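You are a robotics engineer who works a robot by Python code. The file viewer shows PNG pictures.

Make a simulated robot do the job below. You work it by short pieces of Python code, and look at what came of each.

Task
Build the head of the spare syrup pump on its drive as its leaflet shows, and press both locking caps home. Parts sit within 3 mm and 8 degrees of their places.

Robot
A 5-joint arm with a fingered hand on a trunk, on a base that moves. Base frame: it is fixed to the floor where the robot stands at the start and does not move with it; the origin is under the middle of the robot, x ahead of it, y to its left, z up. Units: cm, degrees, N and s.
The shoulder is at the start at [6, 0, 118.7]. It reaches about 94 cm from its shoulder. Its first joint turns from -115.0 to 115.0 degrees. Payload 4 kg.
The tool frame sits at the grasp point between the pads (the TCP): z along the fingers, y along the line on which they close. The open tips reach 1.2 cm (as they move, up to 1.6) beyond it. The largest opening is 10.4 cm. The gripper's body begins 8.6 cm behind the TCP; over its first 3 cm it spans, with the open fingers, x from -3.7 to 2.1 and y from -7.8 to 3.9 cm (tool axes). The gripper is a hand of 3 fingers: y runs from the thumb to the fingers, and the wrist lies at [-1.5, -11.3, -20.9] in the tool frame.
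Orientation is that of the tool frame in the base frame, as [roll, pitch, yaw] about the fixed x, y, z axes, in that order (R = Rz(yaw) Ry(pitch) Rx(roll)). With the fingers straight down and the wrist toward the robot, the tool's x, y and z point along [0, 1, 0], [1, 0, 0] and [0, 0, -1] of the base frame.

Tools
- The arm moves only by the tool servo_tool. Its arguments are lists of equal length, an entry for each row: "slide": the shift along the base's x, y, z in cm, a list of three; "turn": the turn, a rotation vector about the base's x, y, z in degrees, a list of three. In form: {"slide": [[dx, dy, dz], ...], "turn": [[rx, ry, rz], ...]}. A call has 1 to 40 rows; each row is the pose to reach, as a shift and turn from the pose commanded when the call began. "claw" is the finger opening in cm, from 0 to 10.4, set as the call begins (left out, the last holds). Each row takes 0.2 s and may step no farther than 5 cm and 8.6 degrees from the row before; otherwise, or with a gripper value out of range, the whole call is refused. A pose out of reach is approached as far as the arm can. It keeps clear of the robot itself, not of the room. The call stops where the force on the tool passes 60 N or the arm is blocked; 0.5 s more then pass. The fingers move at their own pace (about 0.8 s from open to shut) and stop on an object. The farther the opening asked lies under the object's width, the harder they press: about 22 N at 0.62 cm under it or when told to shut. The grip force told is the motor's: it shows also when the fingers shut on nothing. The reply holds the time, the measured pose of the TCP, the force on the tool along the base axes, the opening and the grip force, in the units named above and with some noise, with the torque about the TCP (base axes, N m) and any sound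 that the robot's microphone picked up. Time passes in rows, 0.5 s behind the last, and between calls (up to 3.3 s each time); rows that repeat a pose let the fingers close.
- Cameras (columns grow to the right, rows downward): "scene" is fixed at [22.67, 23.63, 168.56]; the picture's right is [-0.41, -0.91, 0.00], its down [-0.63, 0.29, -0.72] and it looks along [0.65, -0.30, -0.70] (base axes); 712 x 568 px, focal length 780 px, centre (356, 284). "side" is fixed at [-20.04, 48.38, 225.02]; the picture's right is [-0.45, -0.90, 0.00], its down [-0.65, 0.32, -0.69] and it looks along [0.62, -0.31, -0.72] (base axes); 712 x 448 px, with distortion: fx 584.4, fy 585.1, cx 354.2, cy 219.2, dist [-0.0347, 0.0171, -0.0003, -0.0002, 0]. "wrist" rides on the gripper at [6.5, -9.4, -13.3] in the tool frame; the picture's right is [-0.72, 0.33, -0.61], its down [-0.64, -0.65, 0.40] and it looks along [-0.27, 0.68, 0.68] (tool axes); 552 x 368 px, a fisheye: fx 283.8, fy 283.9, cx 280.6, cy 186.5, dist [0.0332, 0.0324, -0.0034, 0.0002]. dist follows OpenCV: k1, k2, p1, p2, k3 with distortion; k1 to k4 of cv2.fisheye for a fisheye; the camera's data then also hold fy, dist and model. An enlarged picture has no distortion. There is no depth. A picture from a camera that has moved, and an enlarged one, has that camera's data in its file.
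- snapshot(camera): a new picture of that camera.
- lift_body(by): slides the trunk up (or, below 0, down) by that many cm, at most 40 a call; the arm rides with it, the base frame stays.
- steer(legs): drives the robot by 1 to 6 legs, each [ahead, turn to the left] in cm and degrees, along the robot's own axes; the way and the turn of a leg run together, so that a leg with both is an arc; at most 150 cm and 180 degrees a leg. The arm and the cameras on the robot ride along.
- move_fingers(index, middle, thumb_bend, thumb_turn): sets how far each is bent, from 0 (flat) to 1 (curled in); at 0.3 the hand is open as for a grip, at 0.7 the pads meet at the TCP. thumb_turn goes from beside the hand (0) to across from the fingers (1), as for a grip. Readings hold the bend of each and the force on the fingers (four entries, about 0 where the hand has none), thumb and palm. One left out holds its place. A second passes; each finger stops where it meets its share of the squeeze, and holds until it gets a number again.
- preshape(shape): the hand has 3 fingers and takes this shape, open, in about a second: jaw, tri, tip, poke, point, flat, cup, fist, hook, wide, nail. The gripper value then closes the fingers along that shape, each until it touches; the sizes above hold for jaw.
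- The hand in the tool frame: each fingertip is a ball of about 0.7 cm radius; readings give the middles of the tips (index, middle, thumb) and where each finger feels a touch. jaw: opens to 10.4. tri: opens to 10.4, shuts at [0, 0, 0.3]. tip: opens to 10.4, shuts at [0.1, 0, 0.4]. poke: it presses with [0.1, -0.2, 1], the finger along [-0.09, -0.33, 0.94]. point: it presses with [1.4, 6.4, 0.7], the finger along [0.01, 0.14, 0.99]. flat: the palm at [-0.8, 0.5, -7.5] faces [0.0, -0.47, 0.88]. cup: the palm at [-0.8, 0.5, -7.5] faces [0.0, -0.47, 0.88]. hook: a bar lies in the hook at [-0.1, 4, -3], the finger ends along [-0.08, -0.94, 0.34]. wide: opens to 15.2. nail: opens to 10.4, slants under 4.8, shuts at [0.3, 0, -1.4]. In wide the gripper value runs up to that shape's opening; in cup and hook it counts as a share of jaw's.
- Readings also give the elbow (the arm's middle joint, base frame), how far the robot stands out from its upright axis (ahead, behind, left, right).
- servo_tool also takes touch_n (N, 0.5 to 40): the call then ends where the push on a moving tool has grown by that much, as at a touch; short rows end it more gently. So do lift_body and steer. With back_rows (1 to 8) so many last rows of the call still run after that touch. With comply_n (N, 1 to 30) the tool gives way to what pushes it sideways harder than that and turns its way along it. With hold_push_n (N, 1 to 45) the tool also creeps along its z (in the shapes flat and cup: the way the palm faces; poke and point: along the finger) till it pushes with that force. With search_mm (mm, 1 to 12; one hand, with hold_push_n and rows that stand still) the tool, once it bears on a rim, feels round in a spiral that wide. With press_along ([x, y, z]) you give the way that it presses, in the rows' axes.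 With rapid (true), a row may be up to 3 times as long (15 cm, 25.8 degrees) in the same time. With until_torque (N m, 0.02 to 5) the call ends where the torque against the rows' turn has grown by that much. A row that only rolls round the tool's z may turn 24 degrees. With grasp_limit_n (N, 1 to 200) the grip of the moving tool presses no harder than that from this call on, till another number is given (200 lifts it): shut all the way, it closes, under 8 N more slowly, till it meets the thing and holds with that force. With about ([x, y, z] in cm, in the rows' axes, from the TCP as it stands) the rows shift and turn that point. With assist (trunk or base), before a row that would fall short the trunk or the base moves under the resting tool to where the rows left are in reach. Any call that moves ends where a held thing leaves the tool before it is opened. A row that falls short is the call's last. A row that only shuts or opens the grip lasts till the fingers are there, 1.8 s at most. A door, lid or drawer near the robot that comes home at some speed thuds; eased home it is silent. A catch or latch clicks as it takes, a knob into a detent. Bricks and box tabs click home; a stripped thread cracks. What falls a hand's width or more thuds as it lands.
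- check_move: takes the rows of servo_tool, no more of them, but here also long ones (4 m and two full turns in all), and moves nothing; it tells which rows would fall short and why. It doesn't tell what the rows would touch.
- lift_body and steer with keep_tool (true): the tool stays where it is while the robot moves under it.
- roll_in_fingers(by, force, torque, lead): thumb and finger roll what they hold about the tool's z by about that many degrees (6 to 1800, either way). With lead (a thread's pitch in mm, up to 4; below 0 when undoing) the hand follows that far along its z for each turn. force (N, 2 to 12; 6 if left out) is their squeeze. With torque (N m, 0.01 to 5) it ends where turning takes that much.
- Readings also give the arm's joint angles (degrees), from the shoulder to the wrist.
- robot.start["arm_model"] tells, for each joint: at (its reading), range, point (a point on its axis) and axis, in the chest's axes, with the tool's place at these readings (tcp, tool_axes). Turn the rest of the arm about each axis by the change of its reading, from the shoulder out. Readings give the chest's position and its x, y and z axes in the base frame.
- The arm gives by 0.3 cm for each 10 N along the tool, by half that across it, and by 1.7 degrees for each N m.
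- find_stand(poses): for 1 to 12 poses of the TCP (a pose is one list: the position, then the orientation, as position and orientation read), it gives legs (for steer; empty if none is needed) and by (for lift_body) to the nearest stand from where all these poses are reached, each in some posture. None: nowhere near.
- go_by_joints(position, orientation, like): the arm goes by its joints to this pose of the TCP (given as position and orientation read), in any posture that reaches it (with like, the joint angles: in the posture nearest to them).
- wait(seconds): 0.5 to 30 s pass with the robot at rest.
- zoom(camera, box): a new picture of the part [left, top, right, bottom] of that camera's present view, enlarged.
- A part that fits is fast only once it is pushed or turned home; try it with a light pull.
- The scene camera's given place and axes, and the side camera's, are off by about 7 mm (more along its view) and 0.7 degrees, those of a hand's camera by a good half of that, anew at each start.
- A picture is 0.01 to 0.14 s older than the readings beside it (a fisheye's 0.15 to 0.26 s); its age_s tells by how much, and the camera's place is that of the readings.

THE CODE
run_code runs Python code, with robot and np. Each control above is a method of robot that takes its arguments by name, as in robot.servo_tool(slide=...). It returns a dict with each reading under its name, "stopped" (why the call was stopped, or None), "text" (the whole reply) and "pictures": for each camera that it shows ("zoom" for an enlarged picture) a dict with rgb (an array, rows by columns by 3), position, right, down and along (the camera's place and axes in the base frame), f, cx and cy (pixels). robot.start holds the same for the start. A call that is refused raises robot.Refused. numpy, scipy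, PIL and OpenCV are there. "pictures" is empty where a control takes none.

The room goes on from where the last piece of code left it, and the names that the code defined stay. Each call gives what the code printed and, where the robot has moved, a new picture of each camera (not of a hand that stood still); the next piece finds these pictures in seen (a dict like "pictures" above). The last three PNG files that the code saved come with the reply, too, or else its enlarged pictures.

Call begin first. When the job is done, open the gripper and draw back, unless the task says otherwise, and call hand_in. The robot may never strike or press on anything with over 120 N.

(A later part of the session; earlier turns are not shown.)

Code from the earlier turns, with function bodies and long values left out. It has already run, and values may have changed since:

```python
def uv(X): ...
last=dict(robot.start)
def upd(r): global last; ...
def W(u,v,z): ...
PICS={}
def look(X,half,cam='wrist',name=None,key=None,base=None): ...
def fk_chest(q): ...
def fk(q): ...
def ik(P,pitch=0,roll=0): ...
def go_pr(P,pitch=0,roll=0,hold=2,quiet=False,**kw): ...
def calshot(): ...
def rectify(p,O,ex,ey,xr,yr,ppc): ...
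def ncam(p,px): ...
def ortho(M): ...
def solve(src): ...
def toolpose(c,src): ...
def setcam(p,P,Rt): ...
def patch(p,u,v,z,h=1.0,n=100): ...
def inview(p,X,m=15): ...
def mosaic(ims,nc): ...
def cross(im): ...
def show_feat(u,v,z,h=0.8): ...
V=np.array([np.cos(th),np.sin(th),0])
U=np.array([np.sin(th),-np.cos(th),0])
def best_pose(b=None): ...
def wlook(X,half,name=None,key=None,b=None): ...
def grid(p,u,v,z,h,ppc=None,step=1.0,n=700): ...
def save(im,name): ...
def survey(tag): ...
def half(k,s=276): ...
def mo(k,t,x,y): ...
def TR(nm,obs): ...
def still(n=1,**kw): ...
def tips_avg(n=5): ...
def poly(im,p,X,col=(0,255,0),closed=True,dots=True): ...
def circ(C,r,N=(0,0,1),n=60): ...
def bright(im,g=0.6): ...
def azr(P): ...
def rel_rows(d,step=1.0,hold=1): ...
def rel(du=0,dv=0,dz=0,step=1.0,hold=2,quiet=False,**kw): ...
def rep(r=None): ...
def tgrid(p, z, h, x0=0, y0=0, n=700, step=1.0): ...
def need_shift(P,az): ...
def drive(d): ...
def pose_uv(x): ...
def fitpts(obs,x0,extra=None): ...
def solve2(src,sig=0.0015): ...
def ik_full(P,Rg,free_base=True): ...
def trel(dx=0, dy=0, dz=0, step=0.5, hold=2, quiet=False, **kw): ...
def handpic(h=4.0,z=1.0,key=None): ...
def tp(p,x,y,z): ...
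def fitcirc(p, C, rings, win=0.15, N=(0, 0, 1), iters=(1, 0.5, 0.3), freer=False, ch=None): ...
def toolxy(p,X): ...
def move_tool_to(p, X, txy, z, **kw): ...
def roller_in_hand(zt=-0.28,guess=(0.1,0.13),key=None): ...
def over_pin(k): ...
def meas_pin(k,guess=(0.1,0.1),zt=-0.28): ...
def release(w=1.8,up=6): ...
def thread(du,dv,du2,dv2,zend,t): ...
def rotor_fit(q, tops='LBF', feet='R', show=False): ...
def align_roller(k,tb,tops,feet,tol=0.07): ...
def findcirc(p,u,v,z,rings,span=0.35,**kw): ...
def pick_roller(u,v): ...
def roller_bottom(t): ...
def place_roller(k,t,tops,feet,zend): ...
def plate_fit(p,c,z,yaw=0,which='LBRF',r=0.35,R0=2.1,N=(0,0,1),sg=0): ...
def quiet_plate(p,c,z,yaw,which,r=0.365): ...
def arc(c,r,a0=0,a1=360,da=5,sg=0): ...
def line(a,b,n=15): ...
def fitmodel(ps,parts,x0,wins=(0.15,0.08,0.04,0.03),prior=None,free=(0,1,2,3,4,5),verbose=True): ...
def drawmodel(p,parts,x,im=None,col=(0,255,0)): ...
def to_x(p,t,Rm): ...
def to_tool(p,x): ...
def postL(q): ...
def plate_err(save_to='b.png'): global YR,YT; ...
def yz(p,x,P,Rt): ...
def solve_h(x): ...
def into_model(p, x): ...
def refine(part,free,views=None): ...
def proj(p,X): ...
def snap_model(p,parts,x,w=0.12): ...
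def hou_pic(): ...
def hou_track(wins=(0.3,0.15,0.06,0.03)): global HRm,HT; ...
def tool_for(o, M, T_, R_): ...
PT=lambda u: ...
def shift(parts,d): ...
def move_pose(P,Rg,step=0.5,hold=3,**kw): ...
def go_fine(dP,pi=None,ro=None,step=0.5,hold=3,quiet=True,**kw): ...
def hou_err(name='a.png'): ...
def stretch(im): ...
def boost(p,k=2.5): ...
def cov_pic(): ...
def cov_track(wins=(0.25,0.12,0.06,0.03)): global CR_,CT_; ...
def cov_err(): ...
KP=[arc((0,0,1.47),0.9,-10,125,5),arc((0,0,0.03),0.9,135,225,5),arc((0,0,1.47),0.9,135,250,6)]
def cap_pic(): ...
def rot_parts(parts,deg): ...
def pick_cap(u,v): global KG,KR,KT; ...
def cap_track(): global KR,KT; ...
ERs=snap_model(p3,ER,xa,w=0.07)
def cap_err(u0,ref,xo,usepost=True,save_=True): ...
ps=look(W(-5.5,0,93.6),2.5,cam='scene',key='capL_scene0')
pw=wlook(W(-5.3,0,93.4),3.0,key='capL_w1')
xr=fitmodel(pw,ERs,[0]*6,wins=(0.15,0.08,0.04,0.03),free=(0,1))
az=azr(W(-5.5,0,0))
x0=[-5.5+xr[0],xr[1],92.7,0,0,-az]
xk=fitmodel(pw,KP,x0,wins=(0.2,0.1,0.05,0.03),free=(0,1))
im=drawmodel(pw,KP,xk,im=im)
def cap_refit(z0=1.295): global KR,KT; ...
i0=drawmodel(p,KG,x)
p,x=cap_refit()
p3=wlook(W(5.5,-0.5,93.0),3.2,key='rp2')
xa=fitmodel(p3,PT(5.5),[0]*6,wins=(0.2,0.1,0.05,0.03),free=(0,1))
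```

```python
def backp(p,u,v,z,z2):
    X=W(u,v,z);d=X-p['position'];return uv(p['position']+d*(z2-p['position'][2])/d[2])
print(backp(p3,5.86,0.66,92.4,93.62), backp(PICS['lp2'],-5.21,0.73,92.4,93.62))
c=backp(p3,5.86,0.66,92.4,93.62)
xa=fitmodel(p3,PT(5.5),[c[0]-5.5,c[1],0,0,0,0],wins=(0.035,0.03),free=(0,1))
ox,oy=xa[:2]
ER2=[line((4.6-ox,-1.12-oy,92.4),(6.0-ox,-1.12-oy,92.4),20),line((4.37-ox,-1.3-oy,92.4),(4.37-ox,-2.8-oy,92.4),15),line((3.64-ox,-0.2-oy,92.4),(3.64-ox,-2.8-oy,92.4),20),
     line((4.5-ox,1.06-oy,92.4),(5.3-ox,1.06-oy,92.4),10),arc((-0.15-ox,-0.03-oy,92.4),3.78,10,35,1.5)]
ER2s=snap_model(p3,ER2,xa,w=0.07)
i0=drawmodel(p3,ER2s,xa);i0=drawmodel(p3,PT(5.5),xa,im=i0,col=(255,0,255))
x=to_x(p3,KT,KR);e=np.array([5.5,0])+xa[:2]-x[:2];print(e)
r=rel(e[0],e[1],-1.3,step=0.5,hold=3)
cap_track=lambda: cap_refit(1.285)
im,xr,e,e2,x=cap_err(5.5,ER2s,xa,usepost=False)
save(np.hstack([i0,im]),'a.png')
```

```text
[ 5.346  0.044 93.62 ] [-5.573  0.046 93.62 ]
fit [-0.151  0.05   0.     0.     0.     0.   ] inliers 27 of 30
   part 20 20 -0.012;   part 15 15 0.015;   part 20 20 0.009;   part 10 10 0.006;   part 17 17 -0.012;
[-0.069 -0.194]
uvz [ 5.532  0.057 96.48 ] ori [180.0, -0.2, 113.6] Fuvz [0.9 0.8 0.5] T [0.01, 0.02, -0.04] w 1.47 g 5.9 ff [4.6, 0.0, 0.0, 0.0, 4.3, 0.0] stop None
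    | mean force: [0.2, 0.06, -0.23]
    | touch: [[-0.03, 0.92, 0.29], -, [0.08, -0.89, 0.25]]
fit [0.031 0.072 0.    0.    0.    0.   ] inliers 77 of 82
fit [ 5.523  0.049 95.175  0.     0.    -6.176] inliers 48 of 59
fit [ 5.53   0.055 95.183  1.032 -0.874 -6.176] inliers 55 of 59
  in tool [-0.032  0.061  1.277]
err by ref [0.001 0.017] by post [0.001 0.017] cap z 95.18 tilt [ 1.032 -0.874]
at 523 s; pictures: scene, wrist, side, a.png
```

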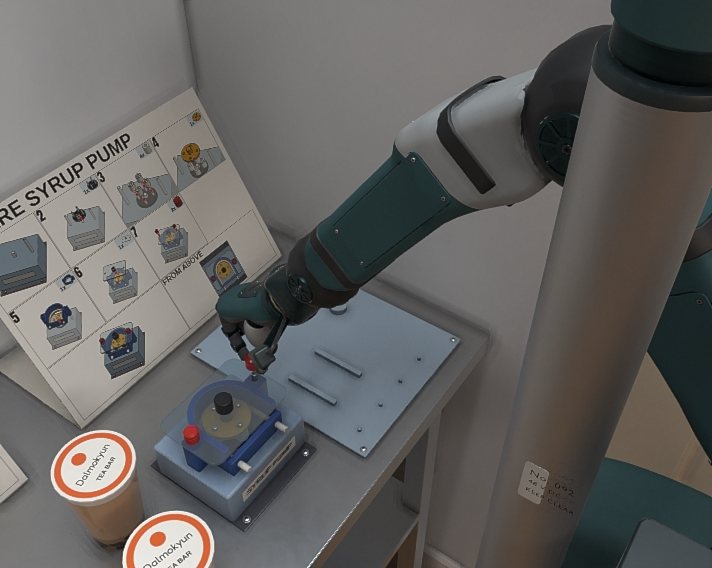

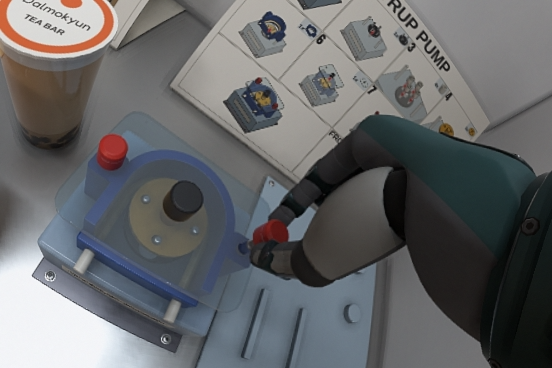

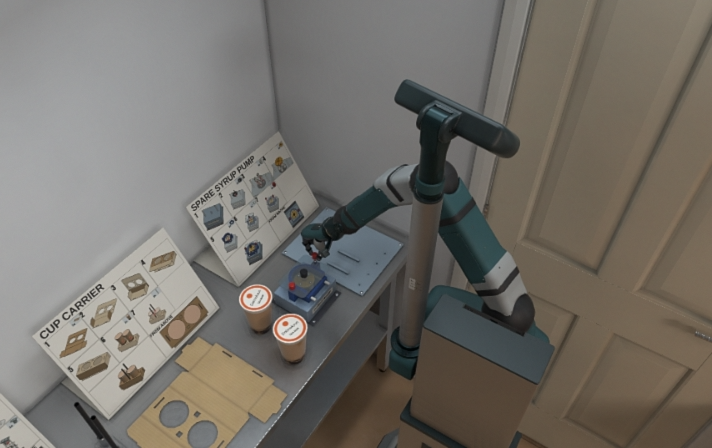

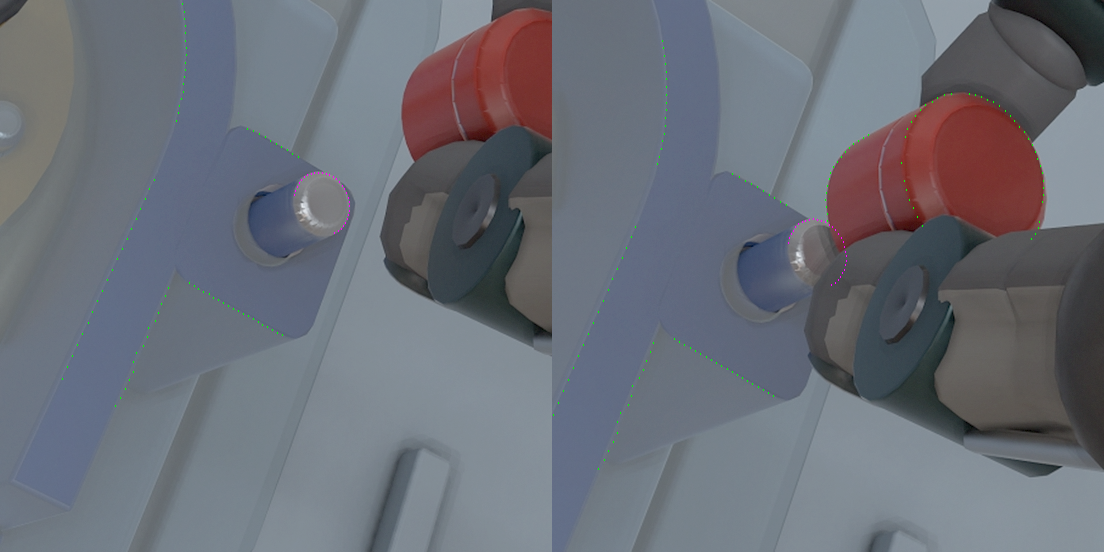

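```python
r=rel(0.03,0.04,-1.0,step=0.3,hold=3,touch_n=3.5)
for i in range(4):
    im,xr,e,e2,x=cap_err(5.5,ER2s,xr,usepost=False)
    e=e+np.array([0.03,0.03])
    if np.abs(e).max()<0.055 or i==3: break
    r=rel(0.7*e[0],0.7*e[1],0,hold=3,quiet=True)
ps=look(W(5.5,0,94),3.5,cam='scene')
save(im,'a.png');save(bright(ps['rgb']),'b.png')
```

```text
uvz [ 5.679 -0.167 95.42 ] ori [180.0, -0.1, 113.5] Fuvz [ 1.  -0.3 -0.1] T [0.04, -0.01, -0.02] w 1.47 g 6.6 ff [4.4, 0.0, 0.0, 0.0, 4.2, 0.0] stop None
    | mean force: [-0.01, 0.26, -0.3]
    | touch: [[0.0, 0.84, 0.25], -, [0.09, -0.76, 0.23]]
fit [ 0.004 -0.009  0.     0.     0.     0.   ] inliers 71 of 82
fit [ 5.606 -0.108 94.103  0.     0.    -6.277] inliers 47 of 59
fit [ 5.612 -0.098 94.115  1.476 -1.049 -6.277] inliers 58 of 59
  in tool [-0.031  0.065  1.274]
err by ref [-0.109  0.089] by post [-0.109  0.089] cap z 94.11 tilt [ 1.476 -1.049]
fit [ 0.024 -0.005  0.     0.     0.     0.   ] inliers 73 of 82
fit [ 5.574  0.022 94.046  0.     0.    -6.231] inliers 45 of 59
fit [ 5.581  0.032 94.055  1.35  -1.043 -6.231] inliers 57 of 59
  in tool [-0.032  0.066  1.275]
err by ref [-0.057 -0.037] by post [-0.057 -0.037] cap z 94.05 tilt [ 1.35  -1.043]
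at 525 s; pictures: scene, wrist, side, a.png, b.png
```

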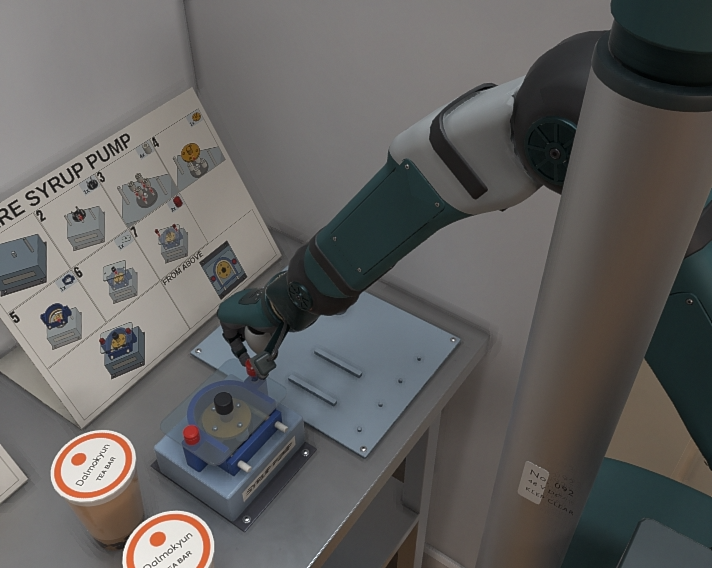

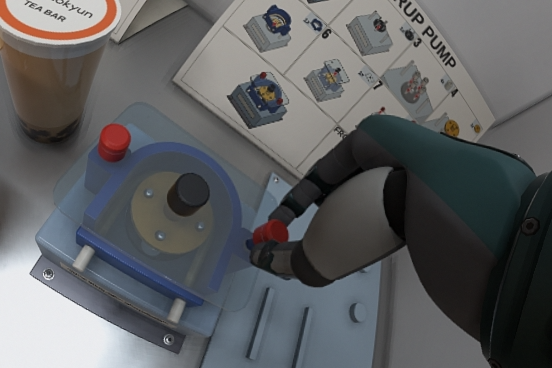

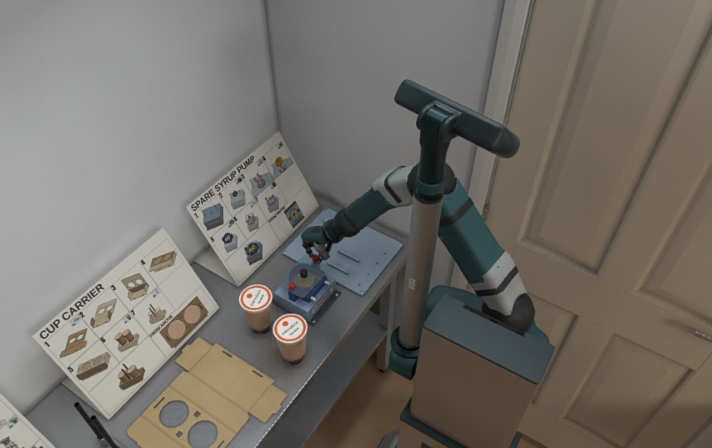

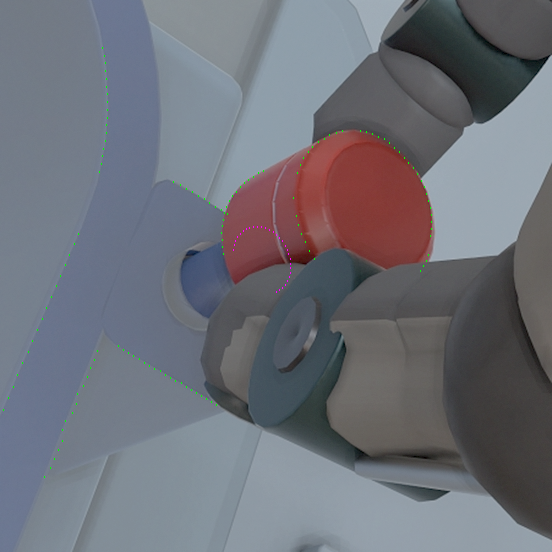

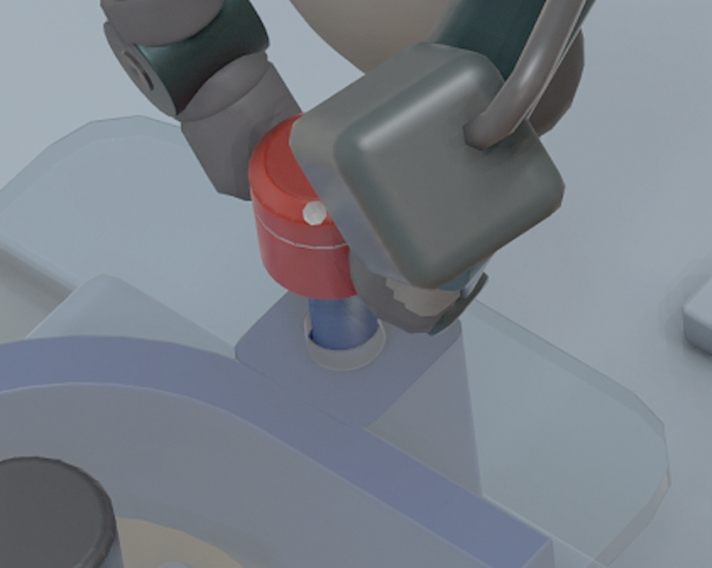

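```python
r=rel(-0.01,0.0,-1.25,step=0.12,hold=2,touch_n=3.0)
im,xr,e,e2,x=cap_err(5.5,ER2s,xr,usepost=False)
ps=look(W(5.5,0,94),3.5,cam='scene')
save(im,'a.png');save(bright(ps['rgb']),'b.png')
```

```text
uvz [ 5.4  -0.11 94.06] ori [180.0, -0.2, 113.6] Fuvz [0.1 0.6 1.3] T [0.0, 0.0, 0.0] w 1.45 g 5.9 ff [5.3, 0.0, 0.0, 0.0, 4.1, 0.0] stop None
    | mean force: [2.0, -0.13, 0.28]
    | touch: [[-0.03, 1.01, 0.37], -, [-0.04, -0.84, 0.2]]
fit [-0.011  0.012  0.     0.     0.     0.   ] inliers 52 of 82
fit [ 5.501  0.017 92.85   0.     0.    -6.096] inliers 42 of 59
fit [ 5.497 -0.001 92.89   0.817 -1.865 -6.096] inliers 49 of 59
  in tool [-0.083  0.101  1.245]
err by ref [-0.007  0.013] by post [-0.007  0.013] cap z 92.89 tilt [ 0.817 -1.865]
at 528 s; pictures: scene, wrist, side, a.png, b.png
```

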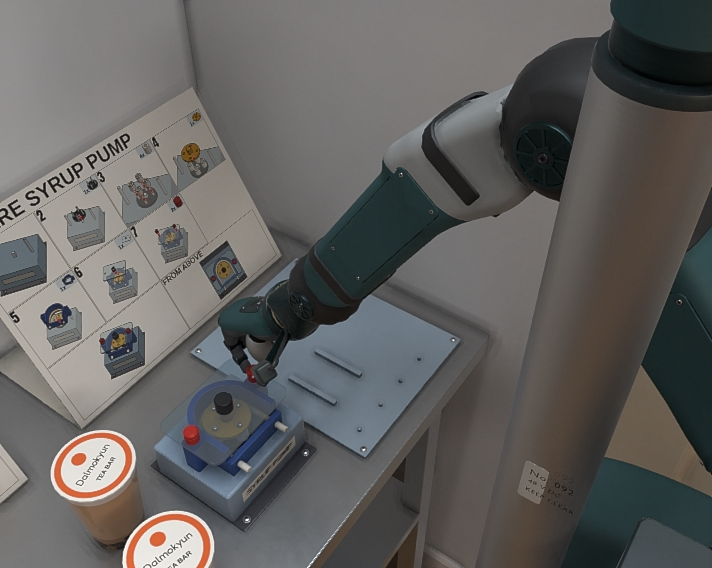

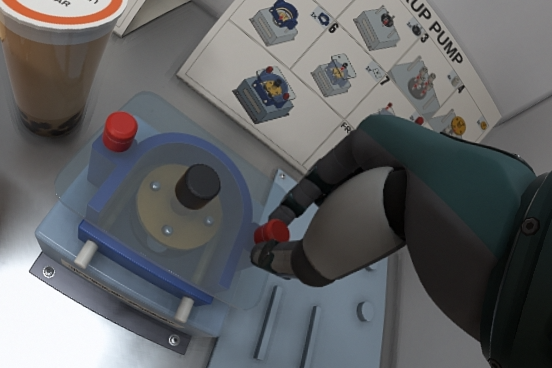

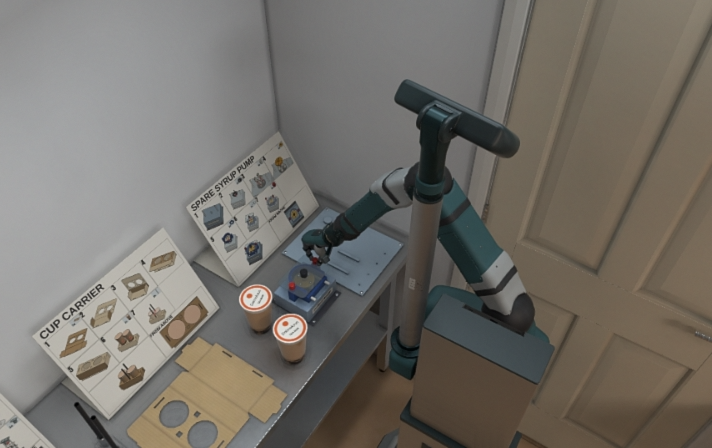

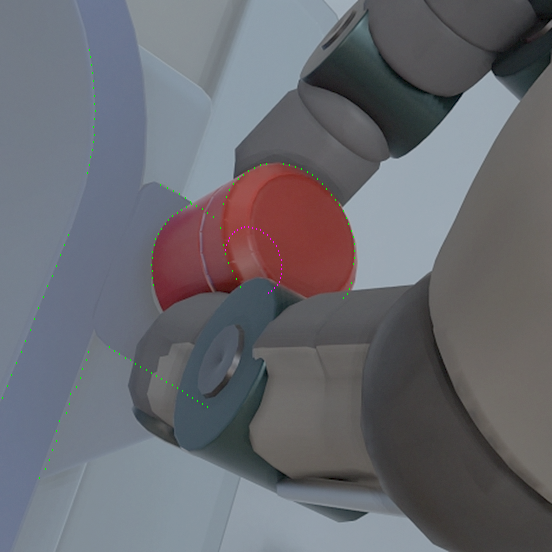

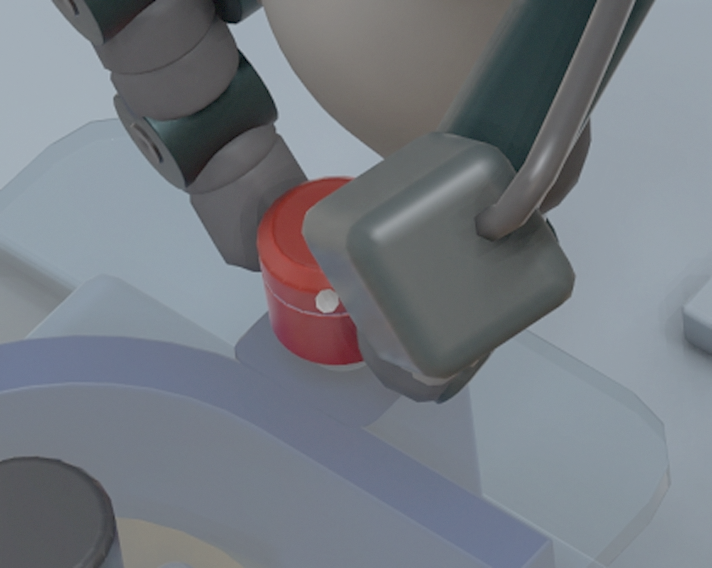

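```python
r=rel(0.06,0.03,-0.15,step=0.06,hold=3,touch_n=3.0)
release(2.8,up=5.5)
ps=look(W(5.5,0,93.6),2.5,cam='scene',key='capR_scene0')
pw=wlook(W(5.3,0,93.4),3.0,key='capR_w1')
xr=fitmodel(pw,ER2s,[0]*6,wins=(0.15,0.08,0.04,0.03),free=(0,1))
az=azr(W(5.5,0,0))
x0=[5.5+xr[0],xr[1],92.7,0,0,-az]
xk=fitmodel(pw,KP,x0,wins=(0.2,0.1,0.05,0.03),free=(0,1)); print('rel. to post (if bottom at 92.7):',xk[:2]-np.array(x0[:2]))
im=drawmodel(pw,ER2s,xr);im=drawmodel(pw,KP,xk,im=im)
save(im,'a.png');save(bright(ps['rgb']),'b.png')
```

```text
uvz [ 5.781  0.028 94.02 ] ori [180.0, -0.2, 113.5] Fuvz [0.3 0.4 0.2] T [0.01, 0.04, 0.04] w 1.47 g 6.1 ff [5.2, 0.0, 0.1, 0.0, 5.5, 0.0] stop None
    | mean force: [-0.51, 0.14, 0.92]
    | touch: [[-0.02, 0.94, 0.3], -, [0.05, -0.9, 0.28]]
uvz [ 5.661 -0.099 99.53 ] ori [180.0, -0.1, 113.5] Fuvz [0.  0.8 0.3] T [0.02, 0.01, -0.03] w 3.06 g 0.1 ff [0.0, 0.0, 0.0, 0.0, 0.0, 0.0] stop None
    | mean force: [-0.03, -0.53, 0.12]
fit [0.    0.027 0.    0.    0.    0.   ] inliers 81 of 82
fit [ 5.53   0.058 92.7    0.     0.    -6.188] inliers 63 of 65
rel. to post (if bottom at 92.7): [0.03  0.031]
at 533 s; pictures: scene, wrist, side, a.png, b.png
```

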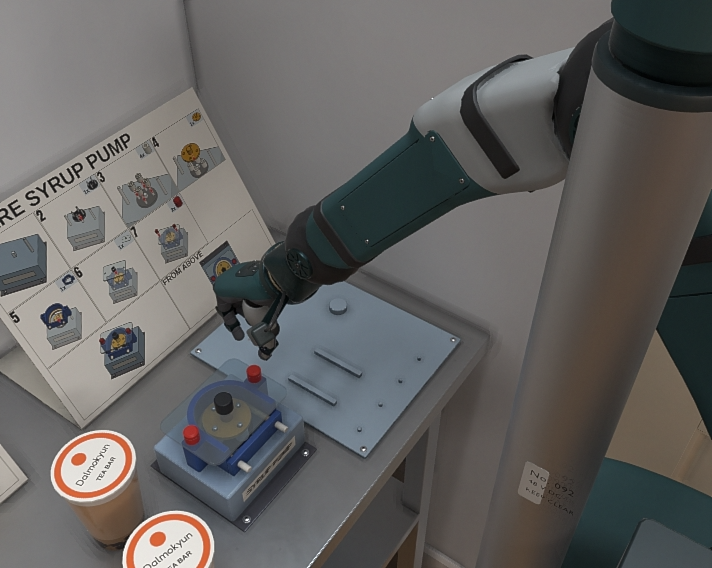

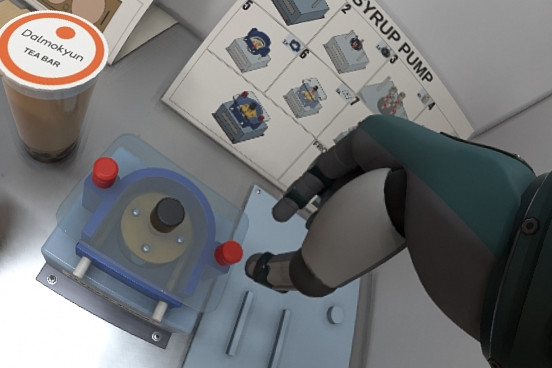

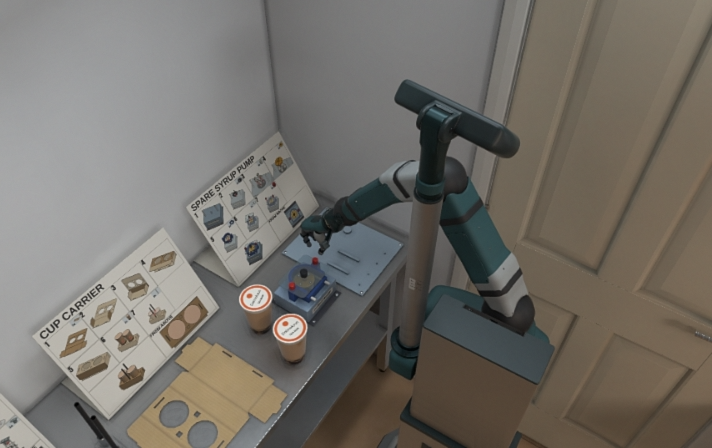

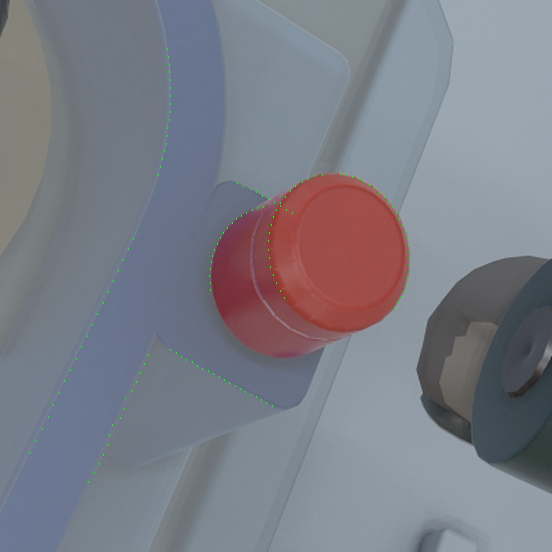

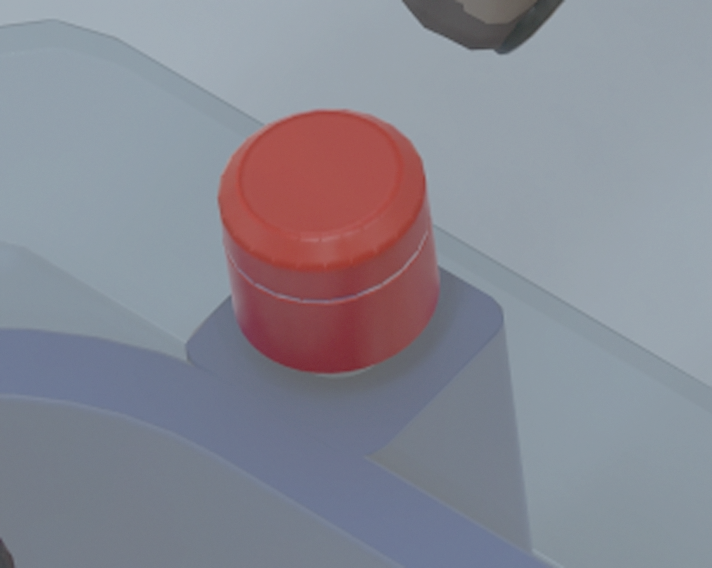

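```python
r=rel(0,0,3.5,step=1.5,hold=1,quiet=True)
r=upd(robot.preshape(shape='poke'));rep();print(r['fingertips'],r['bend'])
z=robot.zoom(camera='scene',box=[0,80,280,430])['pictures']['zoom']
save(bright(z['rgb']),'a.png')
z=robot.zoom(camera='scene',box=[80,300,190,400])['pictures']['zoom']
save(bright(z['rgb']),'b.png')
z=robot.zoom(camera='scene',box=[125,185,235,285])['pictures']['zoom']
save(bright(z['rgb']),'c.png')
```

```text
uvz [  5.664   0.026 103.06 ] ori [180.0, -0.2, 113.5] Fuvz [ 0.6  0.3 -0.3] T [0.02, -0.01, 0.0] w 0.01 g 0.2 ff [0.0, 0.0, 0.0, 0.0, 0.0, 0.0] stop None
[[0.16, 0.51, 0.29], [-0.89, -0.42, -4.22], [1.2, 0.14, -3.94]] [0.67, 0.9, 1.0, 0.92]
at 536 s; pictures: scene, wrist, side, a.png, b.png, c.png
```

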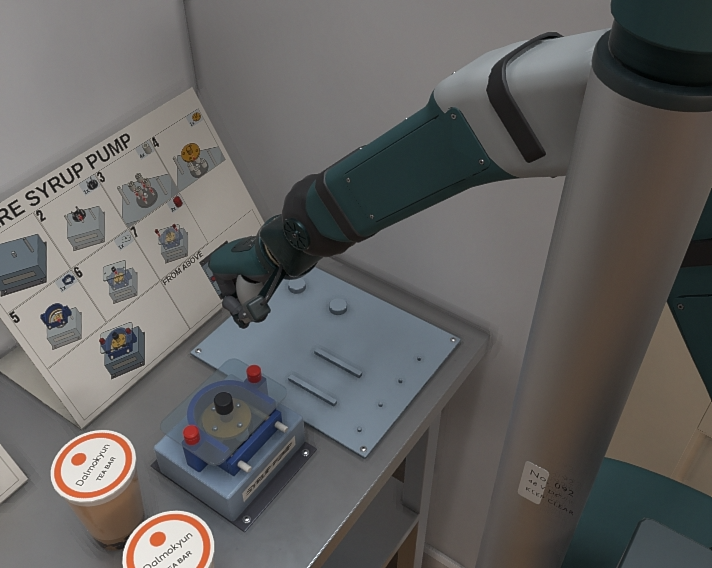

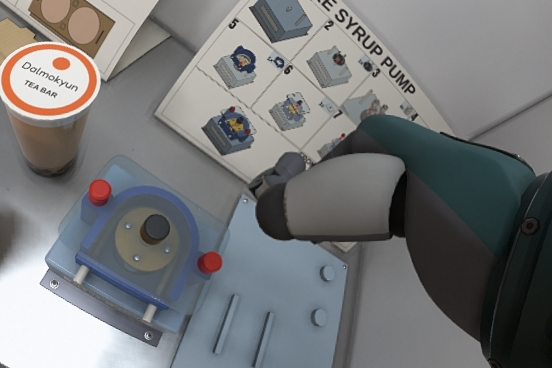

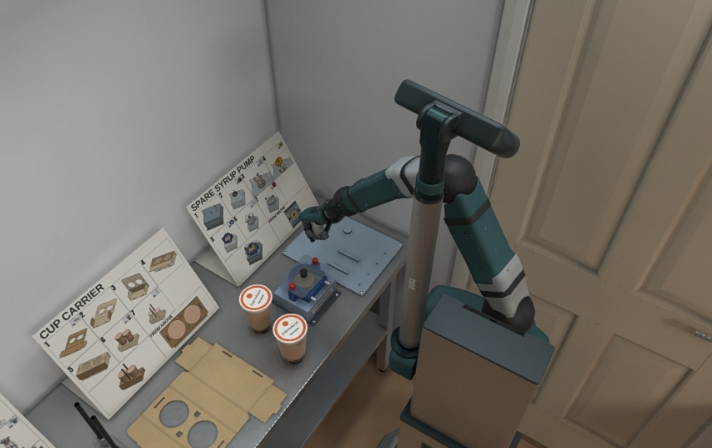

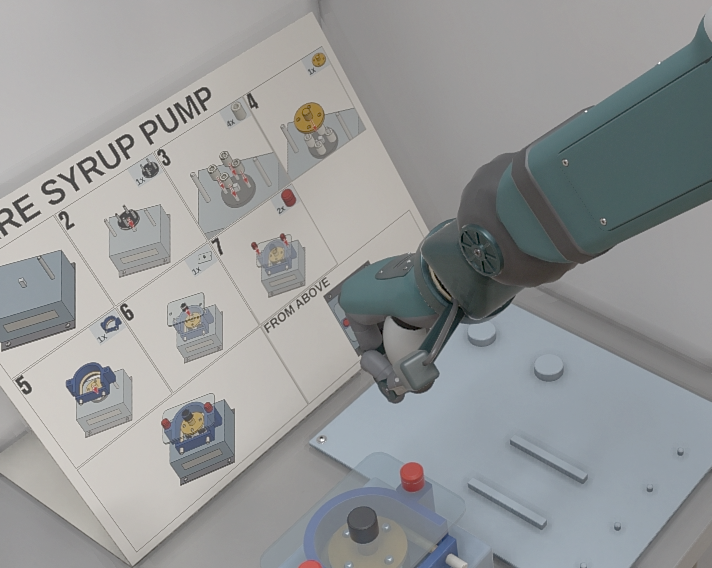

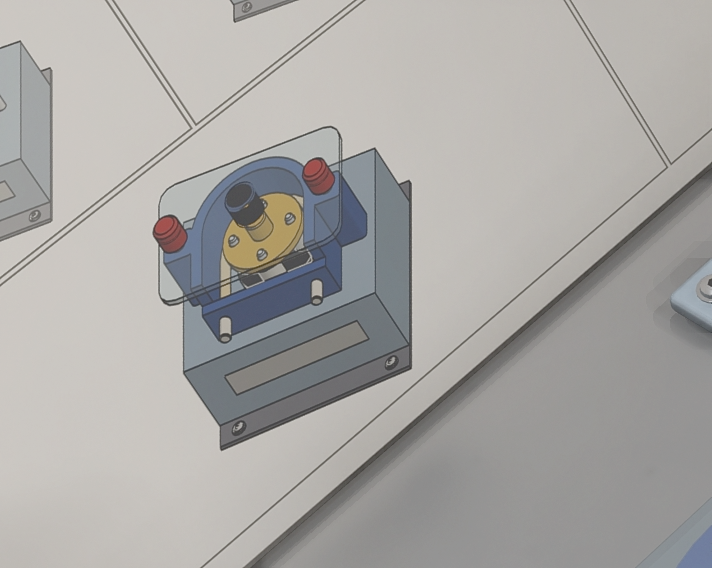

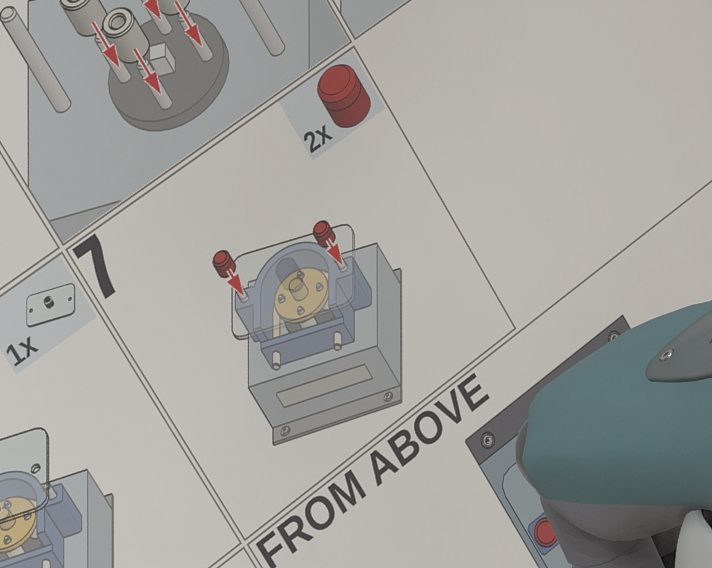

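```python
def over(u,v,z,txy):
    go_pr(W(u,v,z+1.0),hold=1,quiet=True)
    P,Rt=best_pose()
    d=W(u,v,z)-Rt[:,0]*txy[0]-Rt[:,1]*txy[1]-P
    return rel(d@U,d@V,d[2],step=0.6,hold=3)
r=over(5.5,0.03,96.2,(0.13,0.3))
print(r['fingertips'],r['bend'])
ps=look(W(5.5,0,95),3.5,cam='scene');save(bright(ps['rgb']),'a.png')
pw=wlook(W(5.5,0,94.5),3.0);save(bright(pw['rgb']),'b.png')
pd=look(W(5.5,0,95),5,cam='side');save(bright(pd['rgb']),'c.png')
```

```text
uvz [ 5.865 -0.344 96.18 ] ori [180.0, -0.1, 113.5] Fuvz [ 0.2 -0.4 -0.4] T [0.0, 0.02, -0.02] w 0.01 g 0.0 ff [0.1, 0.0, 0.0, 0.0, 0.0, 0.0] stop None
    | mean force: [-0.14, 0.09, 0.18]
[[0.18, -0.05, 0.31], [-1.0, -0.41, -4.73], [0.61, -0.34, -4.17]] [0.71, 0.93, 1.0, 1.0]
at 538 s; pictures: scene, wrist, side, a.png, b.png, c.png
```

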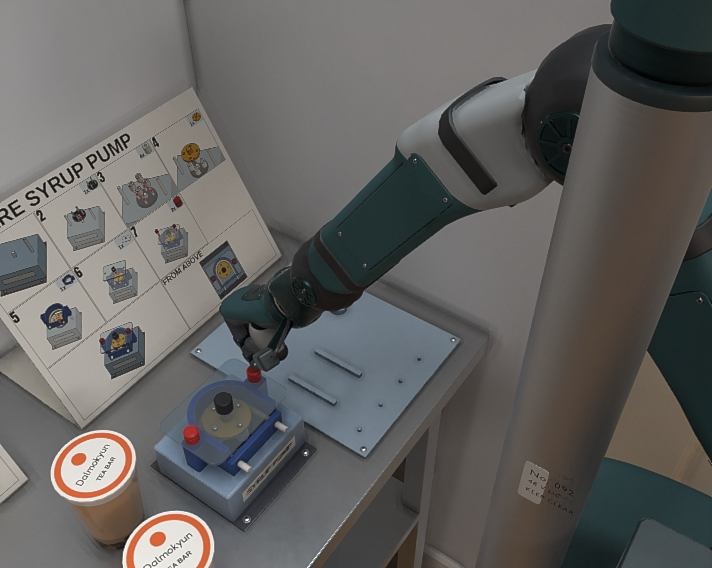

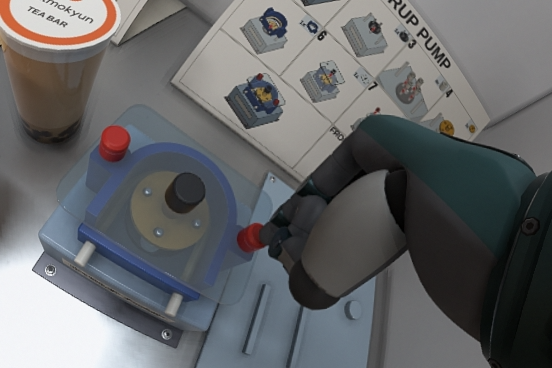

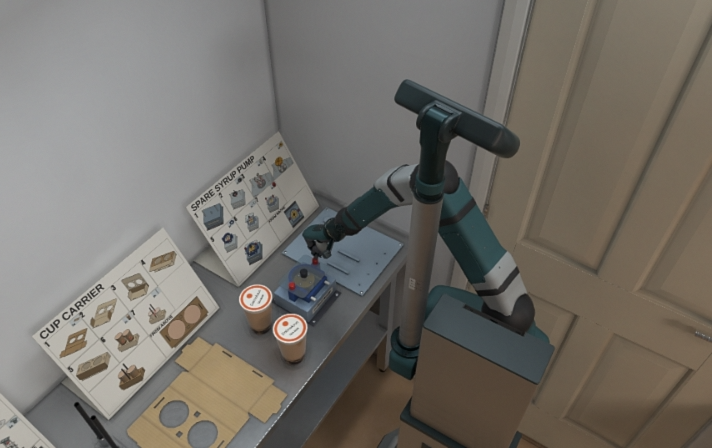

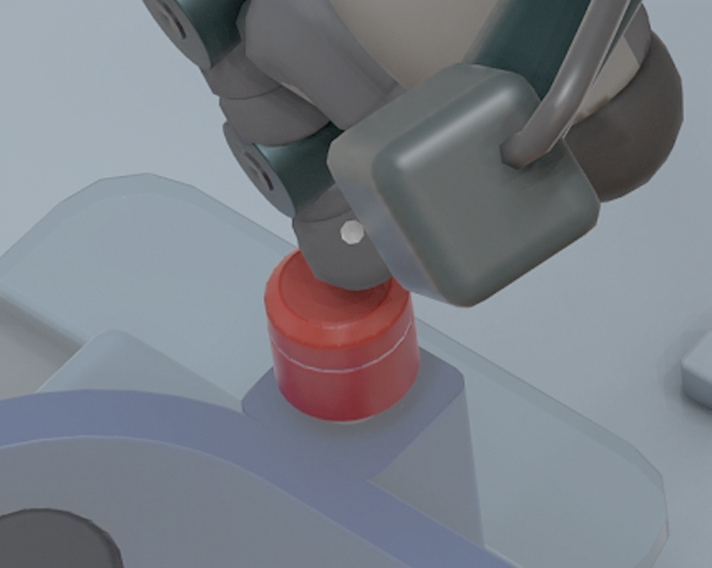

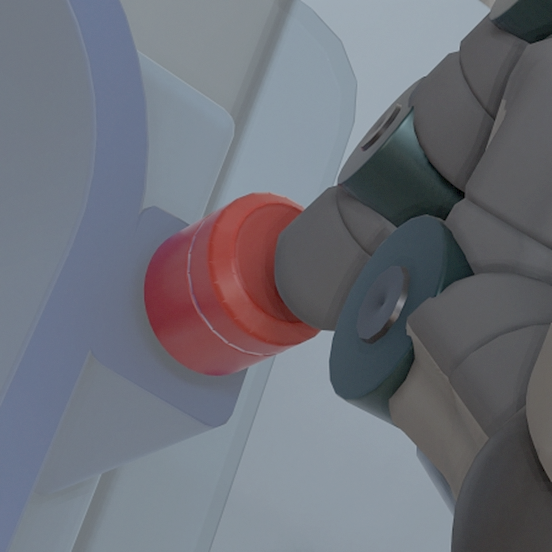

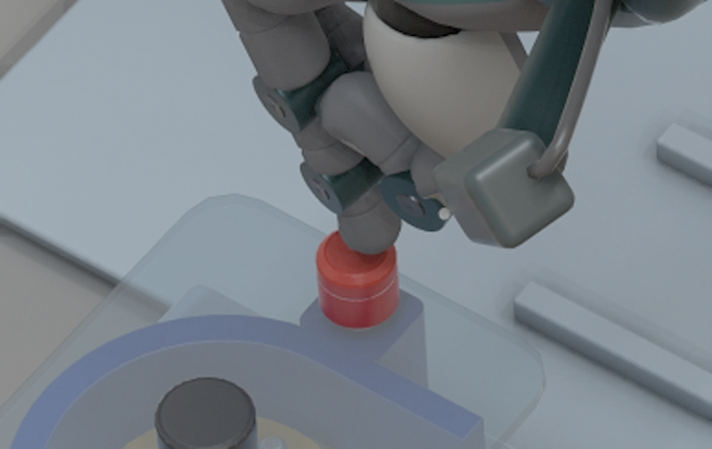

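```python
def centre_tip(u,v,bias=0.1):
    for i in range(3):
        P,Rt=best_pose();t=np.array(last['fingertips'][0])
        tip=P+Rt@t;d=W(u,v,0)+Rt[:,1]*bias-tip;e=np.array([d@U,d@V]);print('tip err',e)
        if np.abs(e).max()<0.1: break
        rel(0.9*e[0],0.9*e[1],0,hold=3,quiet=True)
centre_tip(5.52,0.03)
r=rel(0,0,-1.3,step=0.12,hold=2,touch_n=3.5);print(r['fingertips'])
w=upd(robot.wait(seconds=1));rep(w)
ps=look(W(5.5,0,93.6),2.5,cam='scene');save(bright(ps['rgb']),'a.png')
pw=wlook(W(5.5,0,94),2.5);save(bright(pw['rgb']),'b.png')
```

```text
tip err [0.037 0.577]
tip err [ 0.037 -0.041]
uvz [ 5.751  0.496 95.52 ] ori [180.0, -0.1, 113.5] Fuvz [ 0.5  0.6 -0.2] T [0.0, 0.04, -0.03] w 0.01 g 0.1 ff [0.2, 0.0, 0.1, 0.0, 0.0, 0.1] stop stopped in row 9: the force on the tool changed by as much as was asked; the commanded pose now lies on the row's line, as far along as the tool got
    | stopped in row 9: the force on the tool changed by as much as was asked; the commanded pose now lies on the row's line, as far along as the tool got
[[0.36, -0.11, 0.26], [-1.0, -0.41, -4.73], [0.61, -0.34, -4.17]]
uvz [ 5.83   0.393 95.37 ] ori [180.0, -0.1, 113.5] Fuvz [ 0.4  0.  -0.3] T [0.02, 0.0, -0.01] w 0.01 g 0.0 ff [0.5, 0.1, 0.0, 0.1, 0.0, 0.0] stop None
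    | mean force: [0.27, 0.29, 1.02]
    | touch: [[0.28, 0.12, 1.02], -, -]
at 542 s; pictures: scene, wrist, side, a.png, b.png
```

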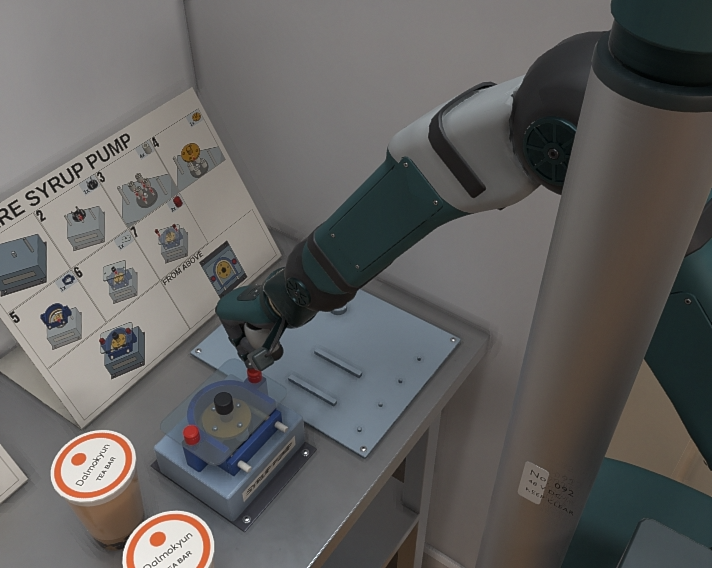

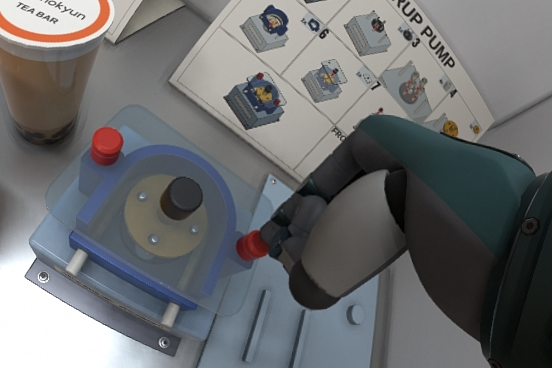

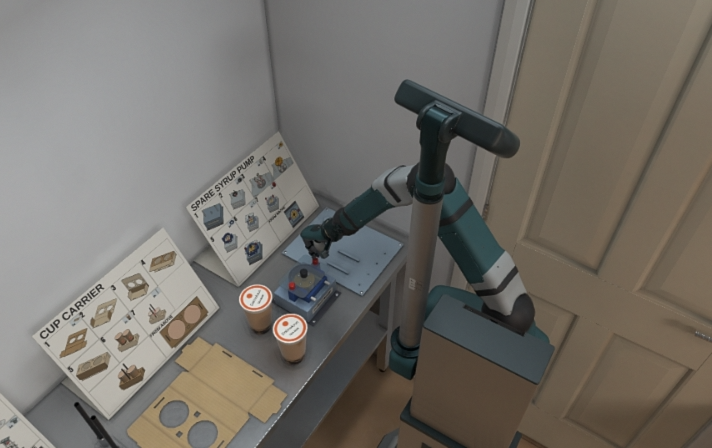

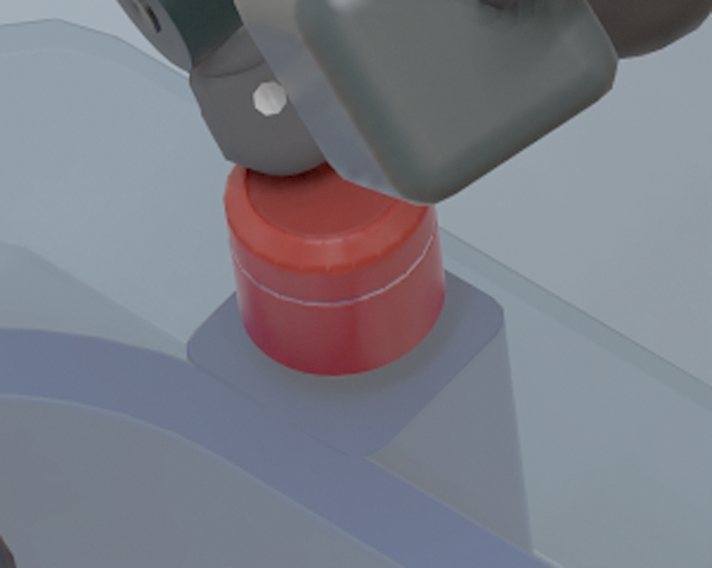

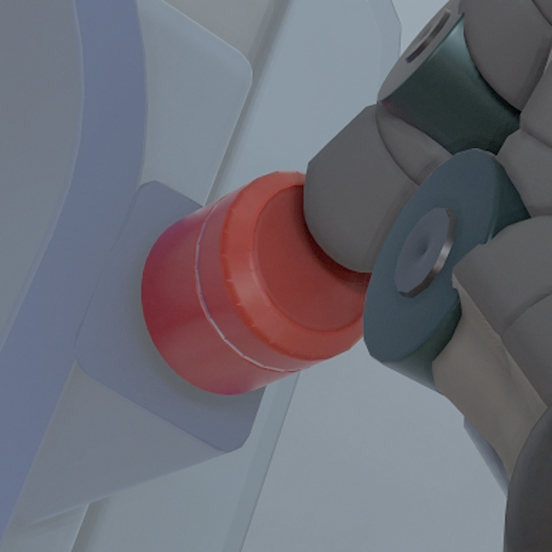

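```python
r=rel(0,0,0.3,step=0.15,hold=1,quiet=True)
r=rel(-0.05,-0.42,0,step=0.2,hold=3);print(r['fingertips'])
r=rel(0,0,-0.7,step=0.08,hold=2,touch_n=3.5);print(r['fingertips'])
w=upd(robot.wait(seconds=1));rep(w)
ps=look(W(5.5,0,93.6),2.5,cam='scene');save(bright(ps['rgb']),'a.png')
pw=wlook(W(5.5,0,94),2.5);save(bright(pw['rgb']),'b.png')
```

```text
uvz [ 5.669 -0.184 95.8  ] ori [180.0, -0.1, 113.5] Fuvz [-0.5 -0.1 -0.3] T [-0.02, -0.03, 0.02] w 0.01 g 0.1 ff [0.1, 0.0, 0.1, 0.1, 0.0, 0.1] stop None
    | mean force: [-0.13, -0.49, 0.06]
[[0.24, -0.02, 0.28], [-1.0, -0.41, -4.73], [0.61, -0.34, -4.17]]
uvz [ 5.879 -0.121 95.54 ] ori [180.0, -0.1, 113.5] Fuvz [-0.5 -0.3  1.4] T [0.02, -0.01, 0.0] w 0.01 g 0.0 ff [1.2, 0.0, 0.0, 0.0, 0.0, 0.1] stop stopped in row 7: the force on the tool changed by as much as was asked; the commanded pose now lies on the row's line, as far along as the tool got
    | touch: [[0.43, 0.36, 1.06], -, -]
    | stopped in row 7: the force on the tool changed by as much as was asked; the commanded pose now lies on the row's line, as far along as the tool got
[[0.24, -0.02, 0.28], [-1.0, -0.41, -4.73], [0.61, -0.34, -4.17]]
uvz [ 5.879 -0.121 95.54 ] ori [180.0, -0.1, 113.5] Fuvz [-0.1  0.5  1.6] T [-0.01, 0.0, 0.0] w 0.01 g 0.1 ff [1.0, 0.0, 0.0, 0.0, 0.0, 0.0] stop None
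    | mean force: [-0.01, -0.14, 0.79]
    | touch: [[0.5, 0.32, 1.02], -, -]
at 547 s; pictures: scene, wrist, side, a.png, b.png
```

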